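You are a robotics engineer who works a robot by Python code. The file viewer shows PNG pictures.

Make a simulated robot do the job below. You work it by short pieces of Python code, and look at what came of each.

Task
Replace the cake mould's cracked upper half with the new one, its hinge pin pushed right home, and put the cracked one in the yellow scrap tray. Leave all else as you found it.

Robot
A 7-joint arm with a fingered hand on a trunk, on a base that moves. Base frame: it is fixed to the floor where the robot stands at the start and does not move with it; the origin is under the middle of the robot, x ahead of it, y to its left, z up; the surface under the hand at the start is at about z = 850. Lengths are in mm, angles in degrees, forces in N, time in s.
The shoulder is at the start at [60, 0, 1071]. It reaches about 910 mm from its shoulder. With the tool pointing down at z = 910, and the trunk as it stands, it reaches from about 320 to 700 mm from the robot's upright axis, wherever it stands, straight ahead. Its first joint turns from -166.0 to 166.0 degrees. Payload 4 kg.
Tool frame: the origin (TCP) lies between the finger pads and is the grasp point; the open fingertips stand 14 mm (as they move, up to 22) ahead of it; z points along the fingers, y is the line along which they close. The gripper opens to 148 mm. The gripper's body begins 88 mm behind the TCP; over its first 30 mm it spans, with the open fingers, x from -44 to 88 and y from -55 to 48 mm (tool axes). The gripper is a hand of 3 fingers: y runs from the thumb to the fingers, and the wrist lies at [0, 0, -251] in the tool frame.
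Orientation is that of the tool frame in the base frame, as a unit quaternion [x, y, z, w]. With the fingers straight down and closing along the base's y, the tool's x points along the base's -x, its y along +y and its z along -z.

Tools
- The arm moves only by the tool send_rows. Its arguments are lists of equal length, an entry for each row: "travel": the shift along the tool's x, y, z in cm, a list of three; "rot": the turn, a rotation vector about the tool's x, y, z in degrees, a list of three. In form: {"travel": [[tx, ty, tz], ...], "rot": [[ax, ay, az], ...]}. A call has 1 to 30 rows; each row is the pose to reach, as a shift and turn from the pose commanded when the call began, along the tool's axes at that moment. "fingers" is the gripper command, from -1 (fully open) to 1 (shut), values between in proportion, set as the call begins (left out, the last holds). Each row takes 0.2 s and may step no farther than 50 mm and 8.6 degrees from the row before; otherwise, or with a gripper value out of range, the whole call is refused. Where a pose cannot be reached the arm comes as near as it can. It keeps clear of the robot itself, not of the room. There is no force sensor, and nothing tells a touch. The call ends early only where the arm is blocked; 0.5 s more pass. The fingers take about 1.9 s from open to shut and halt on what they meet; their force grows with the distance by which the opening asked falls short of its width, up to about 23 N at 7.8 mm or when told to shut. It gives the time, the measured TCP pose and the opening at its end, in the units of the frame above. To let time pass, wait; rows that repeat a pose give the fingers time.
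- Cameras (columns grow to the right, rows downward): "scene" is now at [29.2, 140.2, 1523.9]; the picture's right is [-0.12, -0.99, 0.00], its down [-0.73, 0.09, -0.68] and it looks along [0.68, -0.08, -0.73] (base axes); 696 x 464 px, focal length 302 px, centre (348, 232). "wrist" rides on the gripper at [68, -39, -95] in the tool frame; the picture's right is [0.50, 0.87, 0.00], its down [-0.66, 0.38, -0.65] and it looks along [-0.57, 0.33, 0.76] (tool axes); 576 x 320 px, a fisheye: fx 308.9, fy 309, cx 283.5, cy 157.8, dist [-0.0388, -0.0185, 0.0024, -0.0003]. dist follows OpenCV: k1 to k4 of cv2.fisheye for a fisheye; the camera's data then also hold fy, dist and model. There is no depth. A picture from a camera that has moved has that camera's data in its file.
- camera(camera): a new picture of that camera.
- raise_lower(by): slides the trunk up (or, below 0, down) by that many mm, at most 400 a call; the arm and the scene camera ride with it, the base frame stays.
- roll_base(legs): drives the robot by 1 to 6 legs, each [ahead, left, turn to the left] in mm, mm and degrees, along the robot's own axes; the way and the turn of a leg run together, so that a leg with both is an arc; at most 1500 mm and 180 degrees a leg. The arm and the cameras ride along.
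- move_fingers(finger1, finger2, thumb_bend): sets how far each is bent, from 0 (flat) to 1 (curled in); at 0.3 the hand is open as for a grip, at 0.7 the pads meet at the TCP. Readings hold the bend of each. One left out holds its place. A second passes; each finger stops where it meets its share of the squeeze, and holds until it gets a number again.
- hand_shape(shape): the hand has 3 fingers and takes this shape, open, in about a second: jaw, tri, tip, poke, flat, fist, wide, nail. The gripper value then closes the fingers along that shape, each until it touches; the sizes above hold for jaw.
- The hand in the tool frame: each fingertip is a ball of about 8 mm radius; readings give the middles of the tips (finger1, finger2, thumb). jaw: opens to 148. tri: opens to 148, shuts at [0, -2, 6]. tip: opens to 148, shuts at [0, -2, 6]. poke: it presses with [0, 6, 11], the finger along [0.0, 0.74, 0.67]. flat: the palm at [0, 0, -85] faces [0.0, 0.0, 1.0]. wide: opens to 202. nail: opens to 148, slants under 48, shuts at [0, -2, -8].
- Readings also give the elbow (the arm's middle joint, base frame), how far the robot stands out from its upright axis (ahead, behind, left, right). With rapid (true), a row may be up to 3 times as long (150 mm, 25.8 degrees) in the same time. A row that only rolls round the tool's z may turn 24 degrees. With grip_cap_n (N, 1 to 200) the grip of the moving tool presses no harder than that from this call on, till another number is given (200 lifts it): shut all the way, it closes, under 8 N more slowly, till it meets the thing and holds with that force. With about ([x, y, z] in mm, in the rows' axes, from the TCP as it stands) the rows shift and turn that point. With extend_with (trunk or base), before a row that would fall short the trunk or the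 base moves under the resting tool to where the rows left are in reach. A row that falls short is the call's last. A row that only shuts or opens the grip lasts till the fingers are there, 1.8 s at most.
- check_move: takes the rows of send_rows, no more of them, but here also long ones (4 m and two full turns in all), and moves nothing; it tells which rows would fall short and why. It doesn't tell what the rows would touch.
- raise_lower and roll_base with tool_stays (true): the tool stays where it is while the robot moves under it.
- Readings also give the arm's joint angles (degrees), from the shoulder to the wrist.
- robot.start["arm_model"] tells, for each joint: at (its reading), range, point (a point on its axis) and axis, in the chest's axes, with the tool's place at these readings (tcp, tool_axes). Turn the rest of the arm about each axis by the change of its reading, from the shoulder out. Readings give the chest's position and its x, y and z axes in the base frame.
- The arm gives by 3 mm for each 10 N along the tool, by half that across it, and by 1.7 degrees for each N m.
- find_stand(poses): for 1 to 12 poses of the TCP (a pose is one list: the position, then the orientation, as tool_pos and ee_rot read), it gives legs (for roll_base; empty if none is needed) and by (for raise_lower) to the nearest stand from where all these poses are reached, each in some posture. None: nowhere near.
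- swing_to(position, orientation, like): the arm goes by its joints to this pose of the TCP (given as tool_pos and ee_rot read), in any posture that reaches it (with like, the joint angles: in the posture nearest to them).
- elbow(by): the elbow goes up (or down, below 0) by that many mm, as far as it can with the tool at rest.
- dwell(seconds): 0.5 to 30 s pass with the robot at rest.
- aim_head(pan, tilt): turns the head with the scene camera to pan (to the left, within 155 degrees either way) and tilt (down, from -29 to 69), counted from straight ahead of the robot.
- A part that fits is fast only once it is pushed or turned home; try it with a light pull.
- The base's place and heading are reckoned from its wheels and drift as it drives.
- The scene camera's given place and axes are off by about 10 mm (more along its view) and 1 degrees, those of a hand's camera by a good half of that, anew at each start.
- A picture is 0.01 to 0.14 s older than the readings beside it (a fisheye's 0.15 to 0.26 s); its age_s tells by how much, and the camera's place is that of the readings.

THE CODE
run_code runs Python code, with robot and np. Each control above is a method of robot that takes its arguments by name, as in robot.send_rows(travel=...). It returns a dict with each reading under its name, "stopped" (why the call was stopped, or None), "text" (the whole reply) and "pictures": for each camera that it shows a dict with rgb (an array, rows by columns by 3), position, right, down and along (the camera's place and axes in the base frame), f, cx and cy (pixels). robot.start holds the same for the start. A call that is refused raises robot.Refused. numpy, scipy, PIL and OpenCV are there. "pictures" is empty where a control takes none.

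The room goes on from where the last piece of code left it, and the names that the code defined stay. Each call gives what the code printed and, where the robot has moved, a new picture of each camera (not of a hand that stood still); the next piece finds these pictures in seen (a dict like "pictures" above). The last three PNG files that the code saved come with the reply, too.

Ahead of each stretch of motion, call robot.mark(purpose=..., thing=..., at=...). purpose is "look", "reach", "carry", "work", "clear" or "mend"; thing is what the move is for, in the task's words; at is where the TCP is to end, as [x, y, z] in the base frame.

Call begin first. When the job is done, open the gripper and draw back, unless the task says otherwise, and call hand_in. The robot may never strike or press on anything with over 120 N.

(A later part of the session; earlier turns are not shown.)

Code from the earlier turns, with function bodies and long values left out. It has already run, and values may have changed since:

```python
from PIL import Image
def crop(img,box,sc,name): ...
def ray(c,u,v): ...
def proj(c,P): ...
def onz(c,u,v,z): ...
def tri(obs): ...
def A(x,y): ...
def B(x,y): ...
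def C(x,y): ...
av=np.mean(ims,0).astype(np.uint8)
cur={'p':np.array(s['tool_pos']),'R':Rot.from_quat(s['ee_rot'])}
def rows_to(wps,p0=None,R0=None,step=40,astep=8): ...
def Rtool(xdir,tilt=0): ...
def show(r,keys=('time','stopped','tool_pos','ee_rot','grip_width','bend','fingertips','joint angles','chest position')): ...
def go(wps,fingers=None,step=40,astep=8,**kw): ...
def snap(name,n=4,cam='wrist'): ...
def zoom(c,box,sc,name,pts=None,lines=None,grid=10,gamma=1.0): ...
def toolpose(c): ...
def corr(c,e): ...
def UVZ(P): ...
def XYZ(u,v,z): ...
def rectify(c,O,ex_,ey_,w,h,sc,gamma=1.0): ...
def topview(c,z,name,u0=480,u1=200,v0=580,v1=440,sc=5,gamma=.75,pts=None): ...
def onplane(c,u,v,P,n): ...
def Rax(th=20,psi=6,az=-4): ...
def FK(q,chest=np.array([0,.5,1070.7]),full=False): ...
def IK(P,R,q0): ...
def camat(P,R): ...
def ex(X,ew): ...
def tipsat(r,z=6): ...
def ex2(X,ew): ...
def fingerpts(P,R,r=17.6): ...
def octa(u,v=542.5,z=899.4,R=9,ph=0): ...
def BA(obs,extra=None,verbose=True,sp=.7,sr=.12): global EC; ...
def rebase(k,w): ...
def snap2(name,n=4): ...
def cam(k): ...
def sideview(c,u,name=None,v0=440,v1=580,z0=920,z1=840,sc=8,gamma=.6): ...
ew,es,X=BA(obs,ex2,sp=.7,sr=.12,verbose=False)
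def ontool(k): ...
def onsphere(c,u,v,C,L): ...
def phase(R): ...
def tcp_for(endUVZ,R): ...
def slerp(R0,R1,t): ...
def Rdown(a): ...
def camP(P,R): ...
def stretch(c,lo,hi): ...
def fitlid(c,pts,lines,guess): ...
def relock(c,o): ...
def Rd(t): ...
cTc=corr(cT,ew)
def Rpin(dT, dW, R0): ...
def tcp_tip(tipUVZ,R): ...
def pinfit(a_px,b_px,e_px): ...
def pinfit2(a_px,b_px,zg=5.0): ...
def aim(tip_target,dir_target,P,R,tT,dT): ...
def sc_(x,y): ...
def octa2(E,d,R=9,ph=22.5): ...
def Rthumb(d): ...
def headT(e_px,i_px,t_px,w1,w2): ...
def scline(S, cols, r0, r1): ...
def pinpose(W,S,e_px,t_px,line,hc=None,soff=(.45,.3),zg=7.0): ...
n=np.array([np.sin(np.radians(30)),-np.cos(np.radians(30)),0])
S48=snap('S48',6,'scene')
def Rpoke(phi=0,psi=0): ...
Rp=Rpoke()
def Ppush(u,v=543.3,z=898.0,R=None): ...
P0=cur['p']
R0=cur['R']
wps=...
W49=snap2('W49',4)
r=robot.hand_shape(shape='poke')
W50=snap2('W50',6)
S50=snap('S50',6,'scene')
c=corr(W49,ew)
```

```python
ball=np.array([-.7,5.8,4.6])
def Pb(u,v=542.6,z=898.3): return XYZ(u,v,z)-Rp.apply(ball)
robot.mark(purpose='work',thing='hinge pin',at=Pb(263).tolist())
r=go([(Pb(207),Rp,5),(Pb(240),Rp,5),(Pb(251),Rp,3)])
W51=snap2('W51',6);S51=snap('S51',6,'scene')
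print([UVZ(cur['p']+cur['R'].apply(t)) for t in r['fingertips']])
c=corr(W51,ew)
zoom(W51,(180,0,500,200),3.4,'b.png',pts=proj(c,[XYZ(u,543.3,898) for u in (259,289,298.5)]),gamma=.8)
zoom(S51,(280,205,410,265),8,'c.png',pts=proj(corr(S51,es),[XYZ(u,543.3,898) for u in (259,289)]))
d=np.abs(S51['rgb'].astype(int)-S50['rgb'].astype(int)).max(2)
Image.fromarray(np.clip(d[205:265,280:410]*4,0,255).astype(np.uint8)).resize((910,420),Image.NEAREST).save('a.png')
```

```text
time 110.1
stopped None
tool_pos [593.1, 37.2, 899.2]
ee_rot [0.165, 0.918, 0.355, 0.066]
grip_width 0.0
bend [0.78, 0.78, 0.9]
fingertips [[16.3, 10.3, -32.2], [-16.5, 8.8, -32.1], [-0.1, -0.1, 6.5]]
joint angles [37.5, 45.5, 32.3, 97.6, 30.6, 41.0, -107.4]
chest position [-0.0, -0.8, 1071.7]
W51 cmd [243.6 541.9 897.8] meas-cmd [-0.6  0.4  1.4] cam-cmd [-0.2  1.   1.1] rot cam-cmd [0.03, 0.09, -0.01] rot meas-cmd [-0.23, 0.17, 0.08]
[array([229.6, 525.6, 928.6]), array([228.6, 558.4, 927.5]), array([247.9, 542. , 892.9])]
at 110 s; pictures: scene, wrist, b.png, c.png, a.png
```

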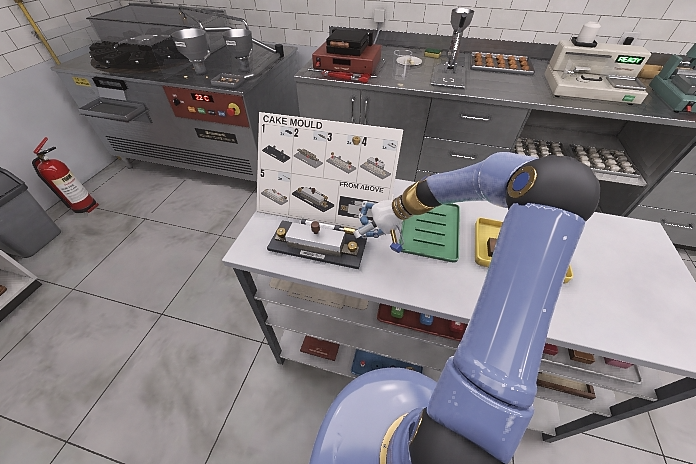

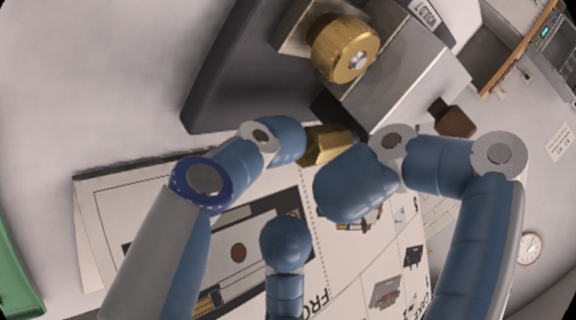

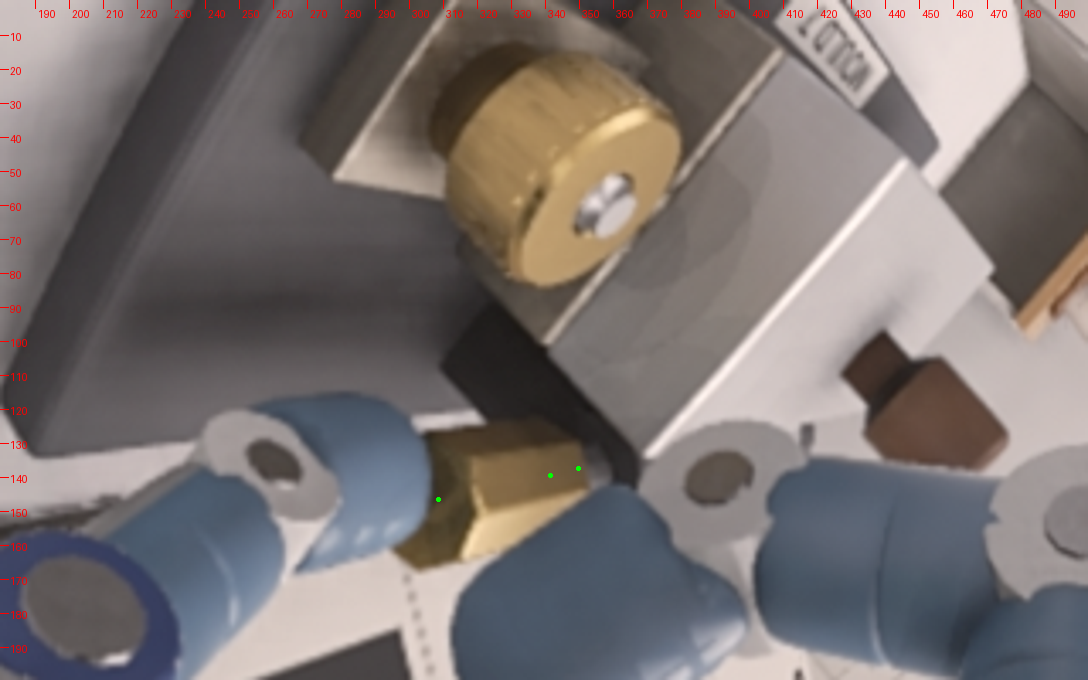

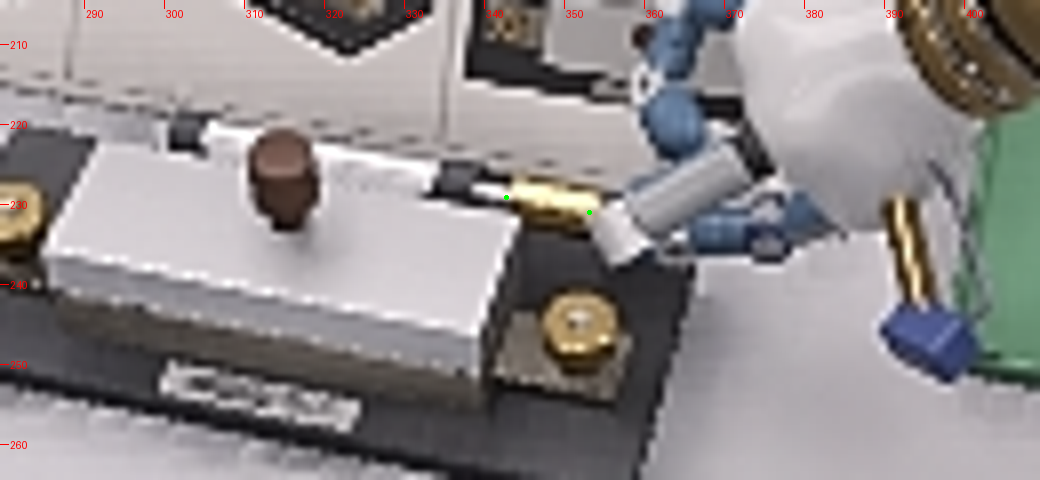

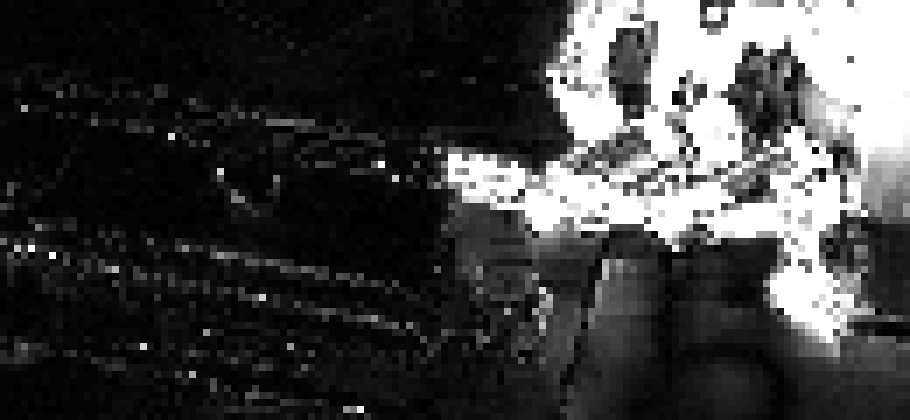

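```python
ball=np.array([-.1,-.1,6.5])
robot.mark(purpose='work',thing='hinge pin',at=Pb(264,542.3,896.6).tolist())
r=go([(Pb(252,542.2,896.2),Rp,2.8),(Pb(264,542.3,896.6),Rp,2)])
W52=snap2('W52',6);S52=snap('S52',6,'scene')
print([UVZ(W52['P']+W52['R'].apply(t)) for t in r['fingertips']])
c=corr(W52,ew)
zoom(W52,(220,50,420,200),5,'b.png',pts=proj(c,[XYZ(u,543.3,898) for u in (268.8,298.5)]),gamma=.8)
zoom(S52,(280,205,410,265),8,'c.png')
zoom(av,(280,205,410,265),8,'a.png')
```

```text
time 112.4
stopped None
tool_pos [597.8, 50.5, 903.5]
ee_rot [0.167, 0.918, 0.354, 0.065]
grip_width 0.0
bend [0.78, 0.78, 0.9]
fingertips [[16.3, 10.3, -32.2], [-16.5, 8.8, -32.1], [-0.5, -0.8, 7.0]]
joint angles [35.8, 45.1, 32.4, 97.3, 30.8, 40.2, -105.8]
chest position [-0.3, -1.1, 1071.7]
W52 cmd [259.7 542.2 901.5] meas-cmd [-2.6 -0.2  2. ] cam-cmd [-2.3  2.   1.5] rot cam-cmd [-0.02, -0.06, -0.04] rot meas-cmd [-0.06, 0.03, -0.1]
[array([244.2, 526.5, 933.4]), array([243.1, 559.3, 932.4]), array([262.2, 543.3, 896.9])]
Traceback (most recent call last):
  File "code91", line 9, in <module>
    zoom(av,(280,205,410,265),8,'a.png')
    ~~~~^^^^^^^^^^^^^^^^^^^^^^^^^^^^^^^^
  File "code5", line 5, in zoom
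    rgb=c['rgb']
        ~^^^^^^^
IndexError: only integers, slices (`:`), ellipsis (`...`), numpy.newaxis (`None`) and integer or boolean arrays are valid indices
at 113 s; pictures: scene, wrist, b.png, c.png
```

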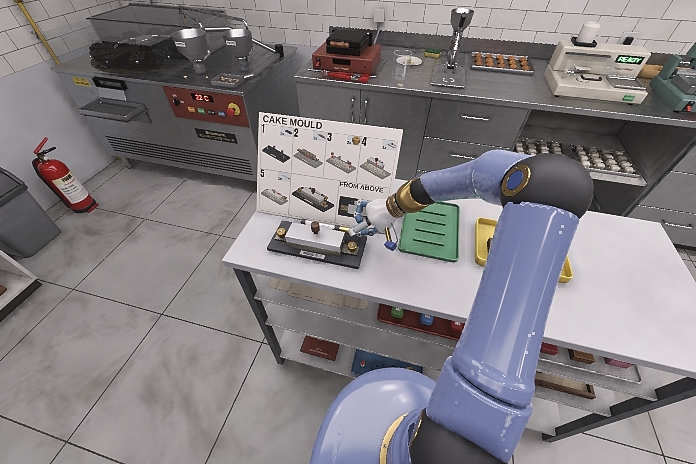

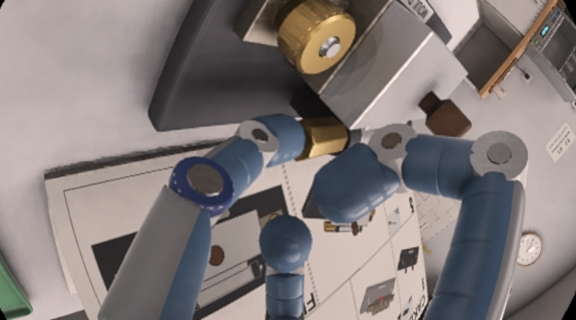

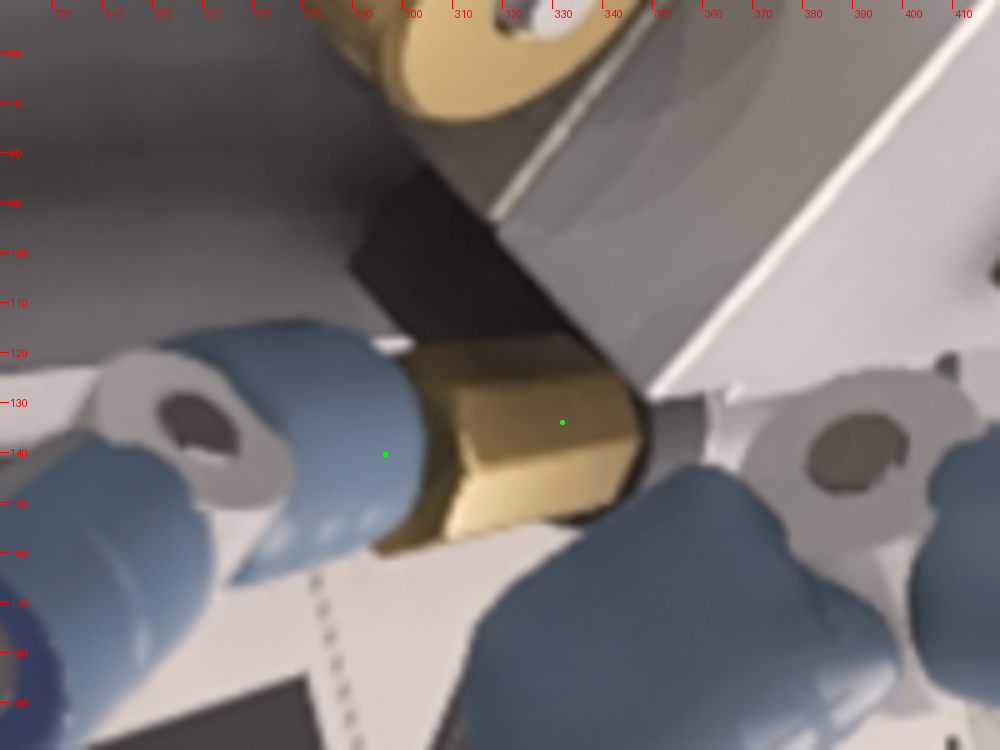

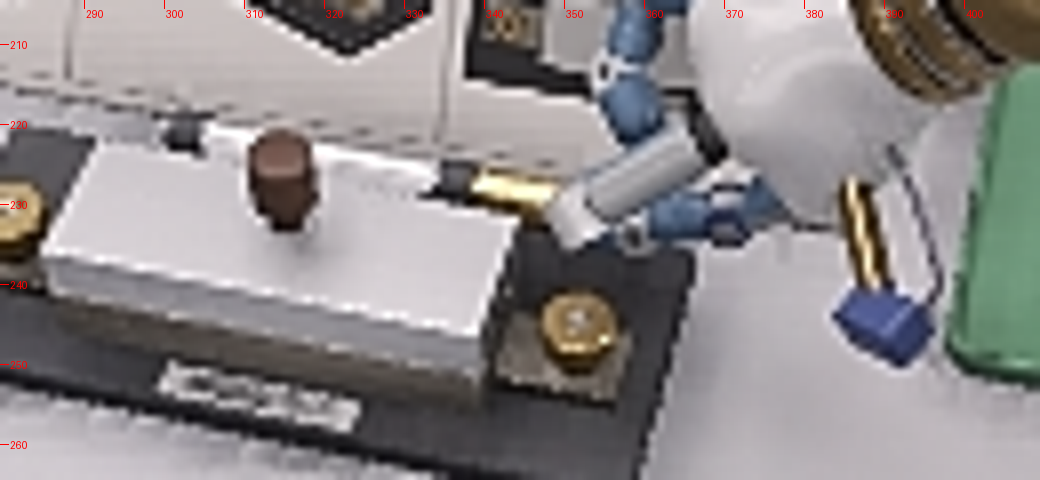

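```python
A=dict(S52);A['rgb']=np.clip(av,0,255).round().astype(np.uint8)
def pair(cs,box,sc,name,gamma=1):
    ims=[]
    for c_ in cs:
        zoom(c_,box,sc,'t.png',gamma=gamma);ims.append(np.array(Image.open('t.png').convert('RGB')))
    Image.fromarray(np.vstack(ims)).save(name)
pair([A,S52],(292,212,362,240),14,'a.png')
import cv2
def shift(a,b,box):
    x0,y0,x1,y1=box
    A_=cv2.GaussianBlur(a[y0:y1,x0:x1].astype(np.float32).mean(2),(0,0),.7);B_=cv2.GaussianBlur(b[y0:y1,x0:x1].astype(np.float32).mean(2),(0,0),.7)
    M=np.eye(2,3,dtype=np.float32)
    cc,M=cv2.findTransformECC(A_,B_,M,cv2.MOTION_TRANSLATION,(3,200,1e-6),None,1);return M[:,2].round(2).tolist(),round(cc,3)
print('sign',shift(A['rgb'],S52['rgb'],(255,110,335,210)))
print('plate',shift(A['rgb'],S52['rgb'],(262,235,345,270)))
for S_ in (A,S52):
    g=S_['rgb'].astype(float)
    print([round(float((g[226:231,u,0]-g[226:231,u,2]).mean())) for u in range(334,353)])
    print([round(float((g[226:231,u,0]).mean())) for u in range(330,345)])
```

```text
sign ([-0.15000000596046448, 0.2199999988079071], 0.989)
plate ([-0.7799999713897705, 0.8100000023841858], 0.747)
[22, 13, 7, 5, 7, 17, 24, 38, 47, 51, 52, 50, 46, 47, 48, 40, 37, 19, 8]
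[116, 96, 103, 98, 85, 77, 87, 83, 76, 62, 133, 155, 167, 173, 169]
[0, -1, -2, 0, 11, 26, 34, 43, 48, 50, 47, 45, 42, 38, 31, 21, 11, 4, -1]
[204, 217, 200, 196, 141, 91, 75, 81, 64, 111, 166, 158, 177, 170, 178]
at 113 s; pictures: t.png, a.png
```

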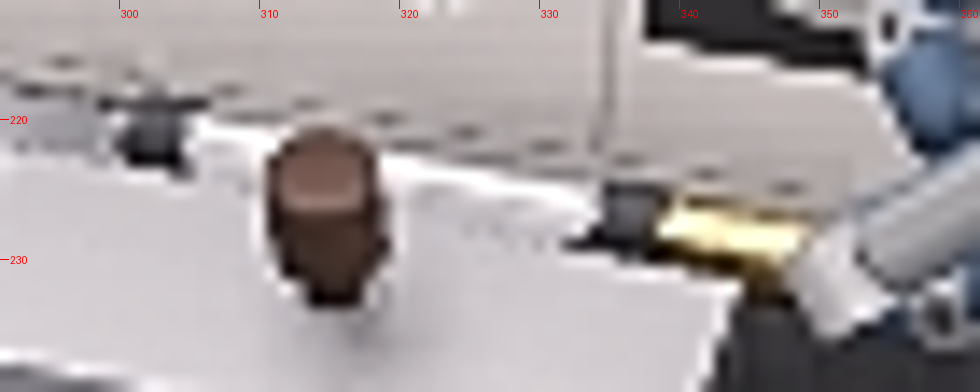

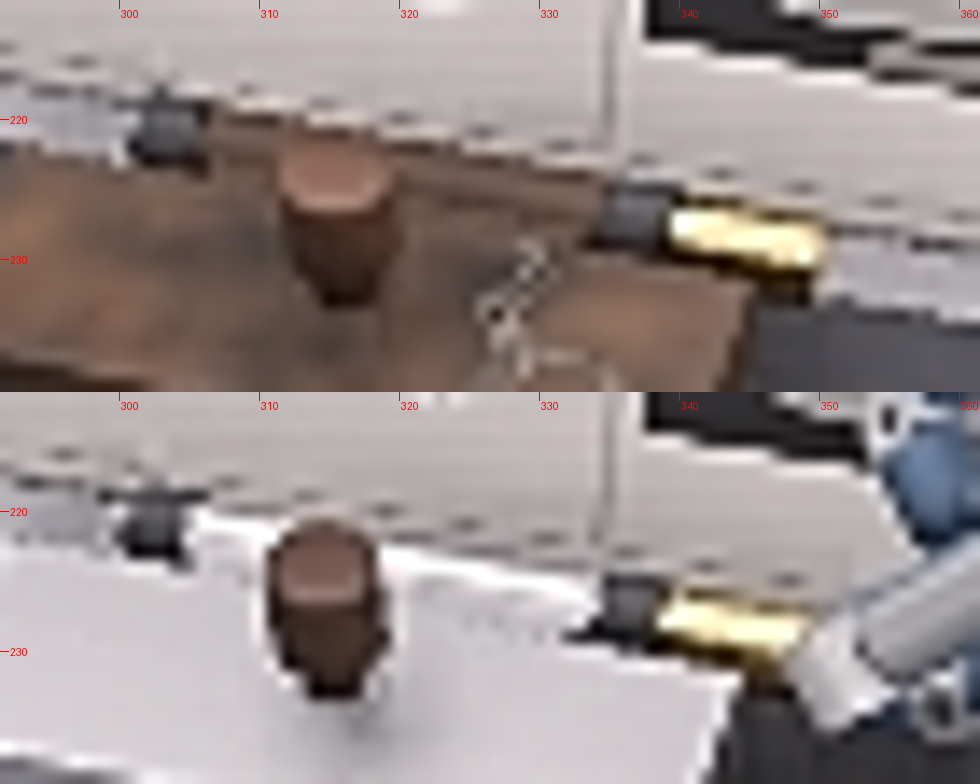

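```python
r=go([(Pb(267,542.3,896.6),Rp,1.5)])
W53=snap2('W53',6);S53=snap('S53',6,'scene')
print([UVZ(W53['P']+W53['R'].apply(t)) for t in r['fingertips']])
pair([W52,W53],(270,95,380,170),7,'a.png',gamma=.7)
print('head',shift(W52['rgb'],W53['rgb'],(308,122,335,152)))
print('lug',shift(W52['rgb'],W53['rgb'],(284,78,325,116)))
print('lid corner',shift(W52['rgb'],W53['rgb'],(345,105,372,138)))
print('scene plate',shift(S52['rgb'],S53['rgb'],(262,215,340,270)),'sign',shift(S52['rgb'],S53['rgb'],(255,110,335,210)))
print('scene plate 51-52',shift(S51['rgb'],S52['rgb'],(262,215,335,270)),'sign',shift(S51['rgb'],S52['rgb'],(255,110,335,210)))
```

```text
time 113.3
stopped None
tool_pos [598.1, 50.6, 903.3]
ee_rot [0.166, 0.919, 0.352, 0.064]
grip_width 0.0
bend [0.78, 0.78, 0.89]
fingertips [[16.3, 10.3, -32.2], [-16.5, 8.8, -32.1], [-0.1, -0.7, 6.4]]
joint angles [35.6, 45.2, 32.3, 97.2, 30.7, 40.2, -105.5]
chest position [-0.7, -0.5, 1070.4]
W53 cmd [262.7 542.2 901.5] meas-cmd [-5.4  0.1  1.8] cam-cmd [-4.9  2.1  1.4] rot cam-cmd [-0.02, -0.16, -0.05] rot meas-cmd [-0.04, -0.23, 0.06]
[array([245.4, 526.6, 933.4]), array([244.4, 559.4, 932.3]), array([263.1, 543. , 897.3])]
head ([-0.14000000059604645, 0.05999999865889549], 0.998)
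lug ([0.03999999910593033, -0.10000000149011612], 0.999)
lid corner ([0.15000000596046448, -0.10000000149011612], 0.995)
scene plate ([-0.17000000178813934, 0.03999999910593033], 0.994) sign ([-0.25, 0.09000000357627869], 0.993)
scene plate 51-52 ([-0.12999999523162842, 0.029999999329447746], 0.995) sign ([-0.18000000715255737, 0.019999999552965164], 0.997)
at 113 s; pictures: scene, wrist, t.png, a.png
```

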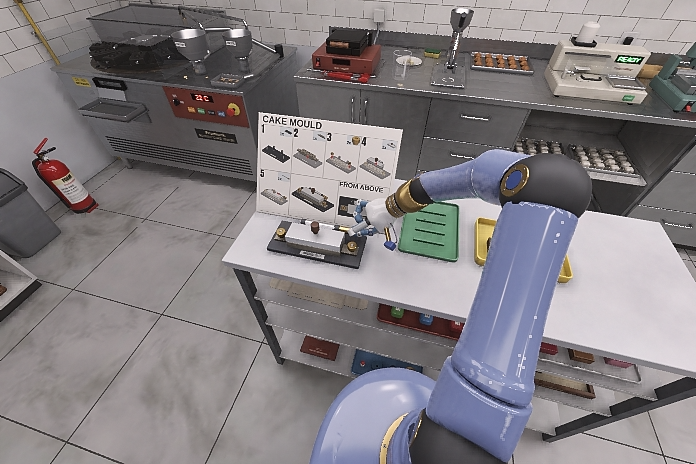

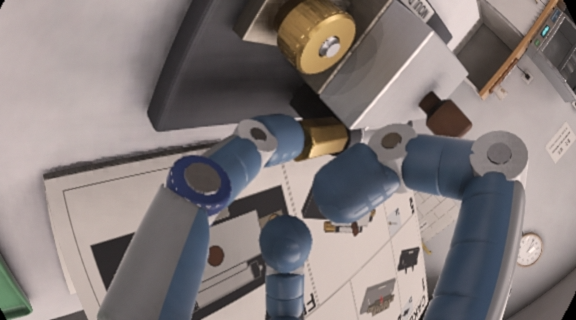

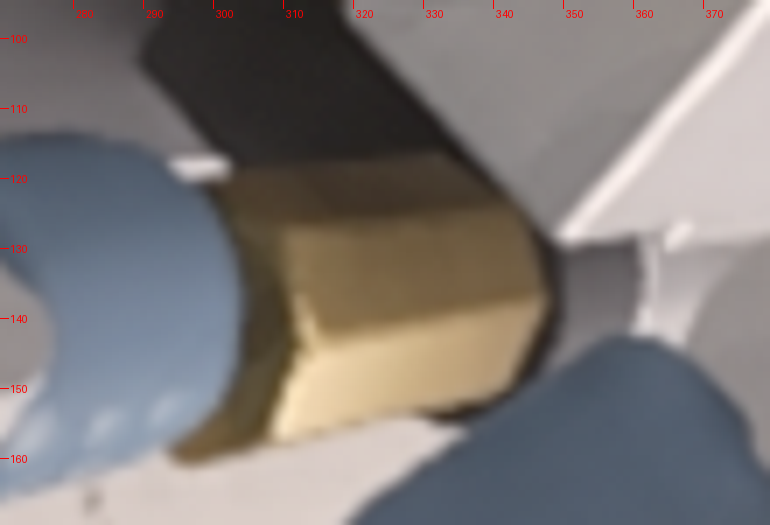

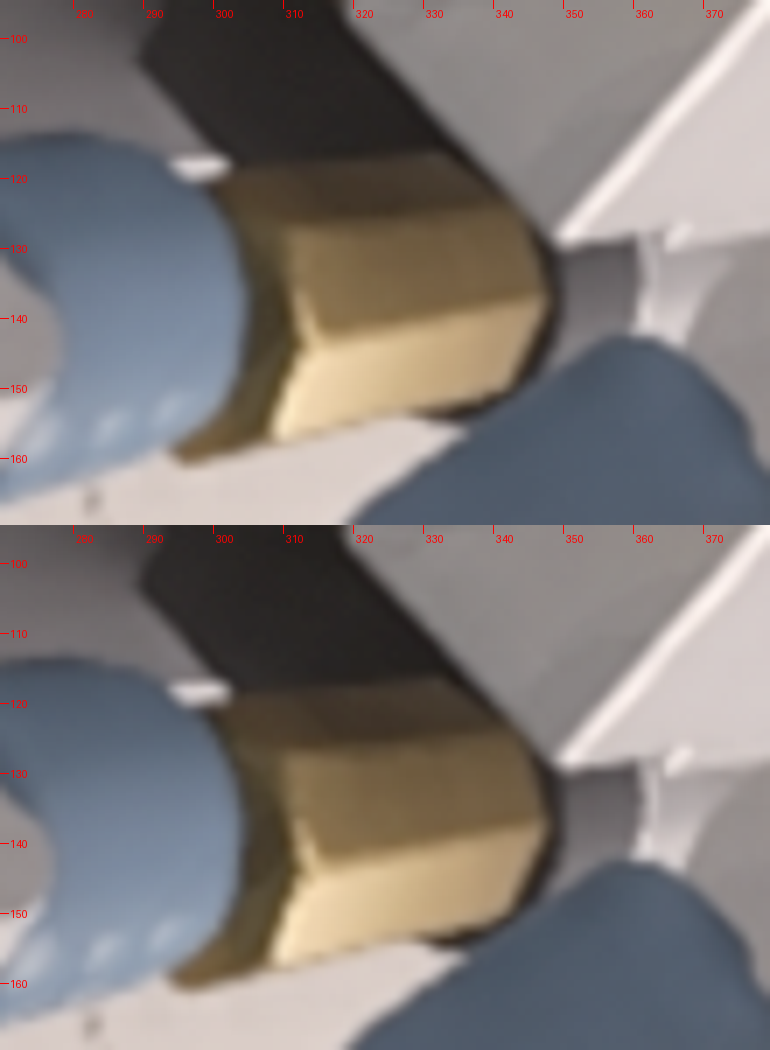

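```python
Pend=XYZ(185,520,990)
robot.mark(purpose='clear',thing='hinge pin',at=Pend.tolist())
r=go([(Pb(255,542.3,896.6),Rp,6),(Pb(232,541,905),Rp,14),(Pend,Rp,30)])
r=robot.hand_shape(shape='jaw');cur['r']=r;show(r)
W54=snap2('W54',6);S54=snap('S54',10,'scene')
Image.fromarray(W54['rgb']).resize((1152,640),Image.BICUBIC).save('b.png')
pair([A,S54],(292,212,362,240),14,'c.png')
pair([A,S54],(215,100,690,330),2.2,'a.png')
```

```text
time 115.4
stopped None
tool_pos [552.4, -10.4, 988.4]
ee_rot [0.166, 0.918, 0.353, 0.066]
grip_width 0.0
bend [0.78, 0.78, 0.89]
fingertips [[16.3, 10.3, -32.2], [-16.5, 8.8, -32.1], [-0.1, -0.9, 6.0]]
joint angles [47.3, 31.9, 34.4, 101.4, 31.4, 53.2, -106.5]
chest position [0.1, 0.0, 1071.5]
time 116.3
stopped None
tool_pos [551.9, -10.2, 988.3]
ee_rot [0.166, 0.918, 0.354, 0.065]
grip_width 146.8
bend [0.31, 0.32, 0.3]
fingertips [[68.6, 39.6, 7.0], [-68.4, 39.4, 6.1], [-0.3, -79.1, 8.4]]
joint angles [47.3, 32.0, 34.4, 101.4, 31.4, 53.2, -106.5]
chest position [0.0, -0.1, 1071.5]
W54 cmd [185. 520. 990.] meas-cmd [-0.8  0.4 -1.7] cam-cmd [-0.7 -0.4 -1.2] rot cam-cmd [-0.04, 0.07, -0.0] rot meas-cmd [-0.1, 0.04, 0.01]
at 116 s; pictures: scene, wrist, c.png, t.png, a.png
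```

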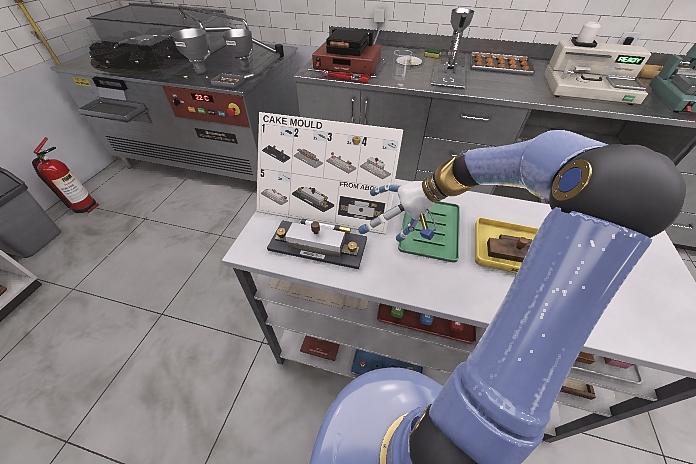

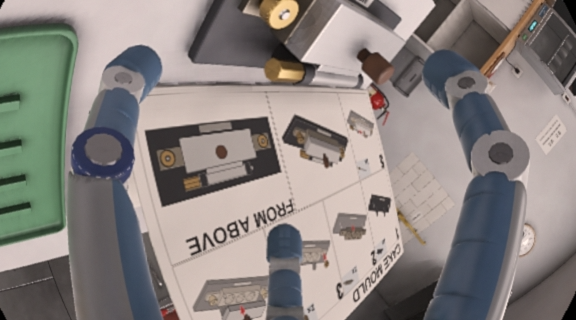

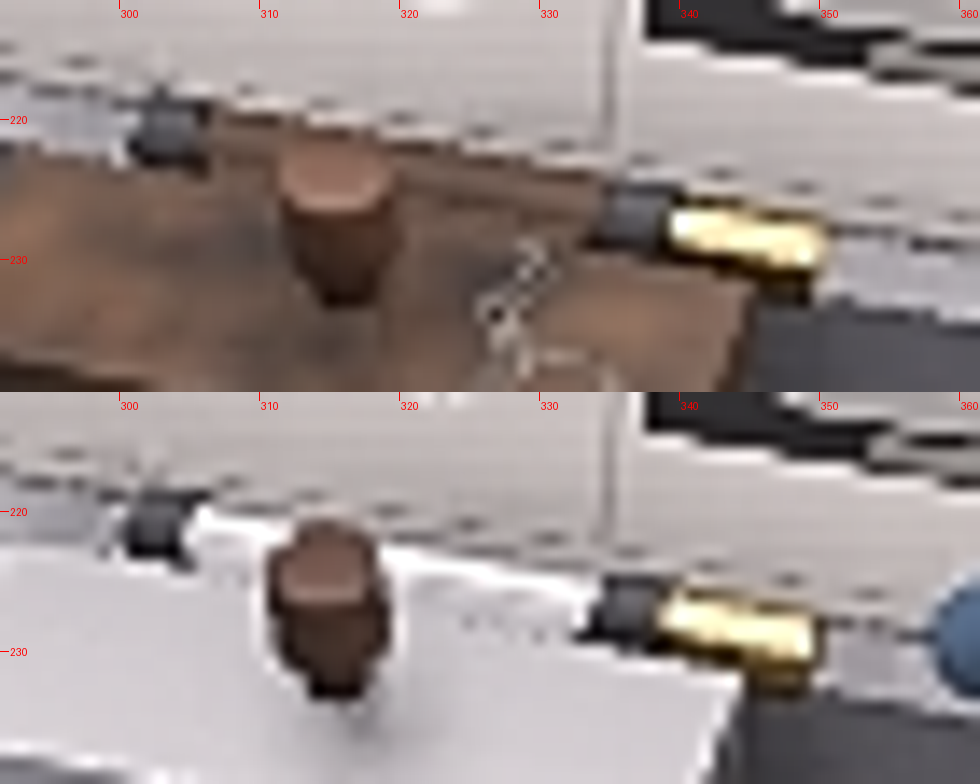

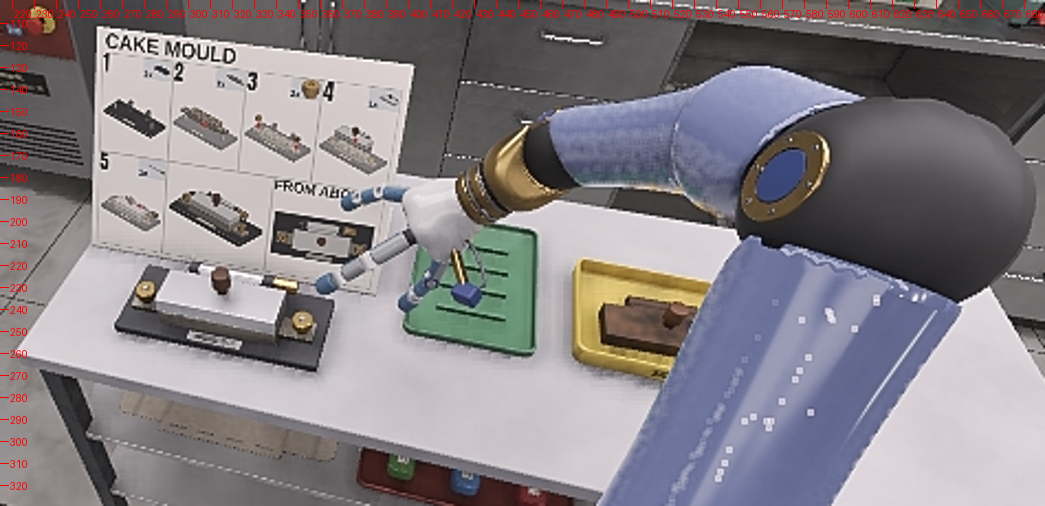

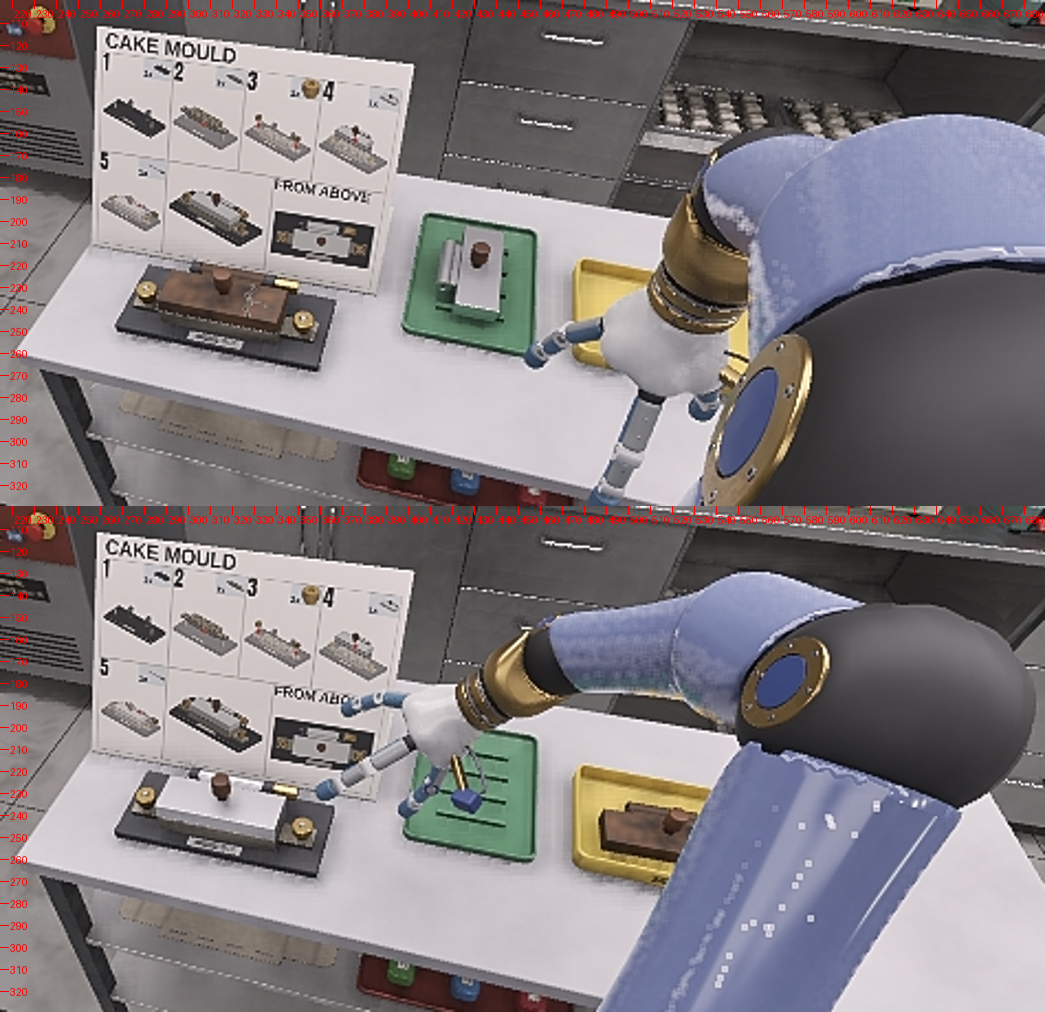

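```python
zoom(W54,(240,10,400,110),7,'a.png',gamma=.7)
print('sign',shift(A['rgb'],S54['rgb'],(255,110,335,210)))
print('plate front',shift(A['rgb'],S54['rgb'],(335,254,366,272)),'left',shift(A['rgb'],S54['rgb'],(260,215,284,252)))
print('head',shift(A['rgb'],S54['rgb'],(336,222,354,231)))
print('green tray',shift(A['rgb'],S54['rgb'],(440,248,466,268)))
zoom(S48,(460,205,590,295),7,'b.png')
```

```text
sign ([0.0, 0.1899999976158142], 0.994)
plate front ([-0.6800000071525574, 0.07000000029802322], 0.993) left ([-0.33000001311302185, 0.05000000074505806], 0.969)
head ([-0.7699999809265137, -0.2199999988079071], 0.945)
green tray ([0.3100000023841858, -0.0], 0.555)
at 116 s; pictures: a.png, b.png
```

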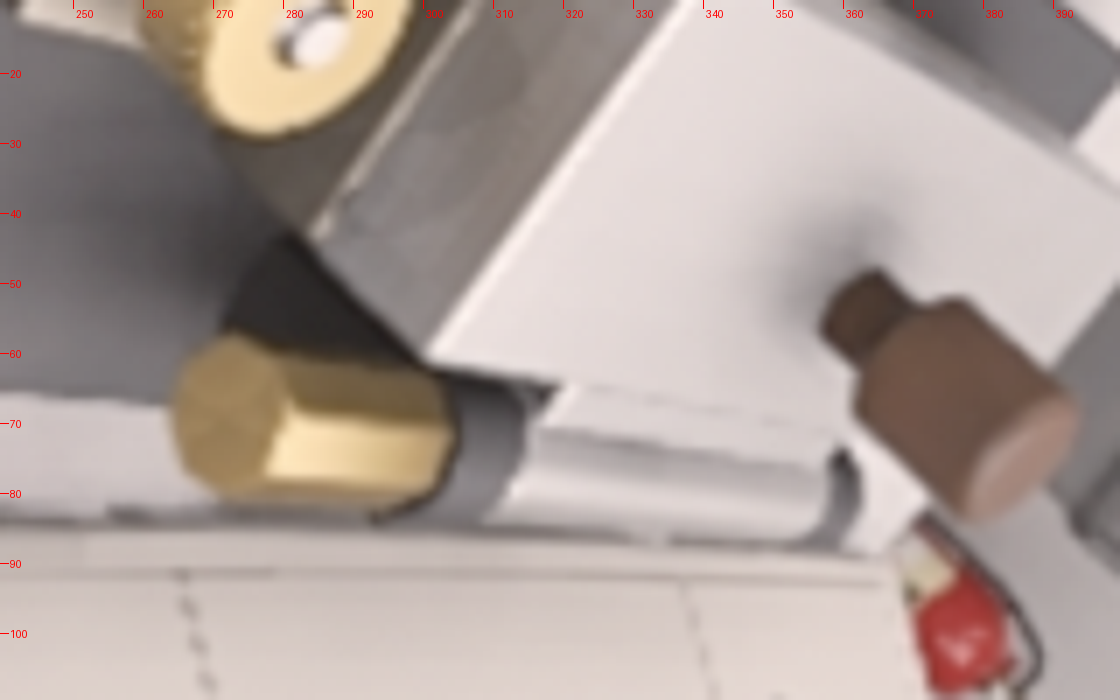

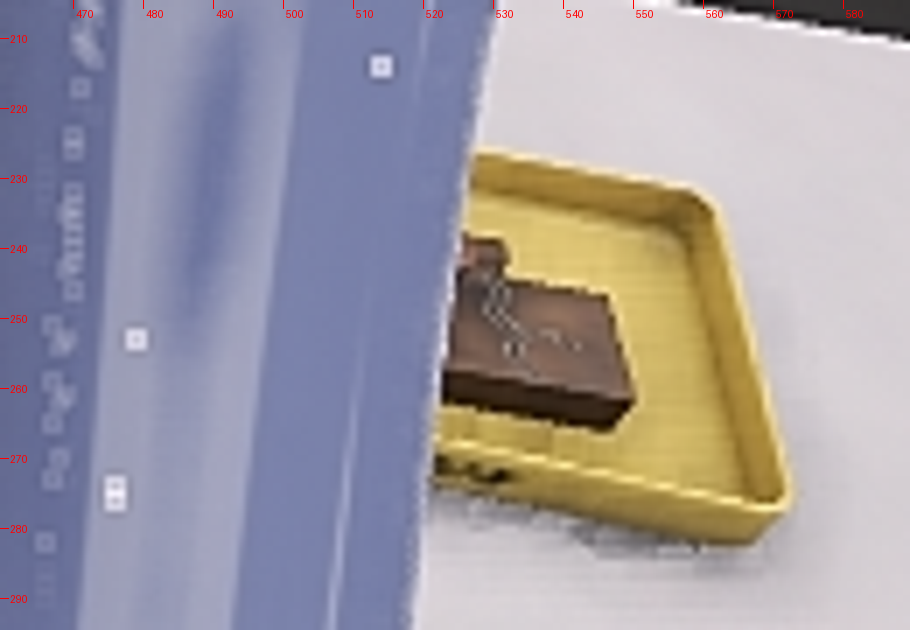

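Request:
hand_in()

```text
Handed in.
```

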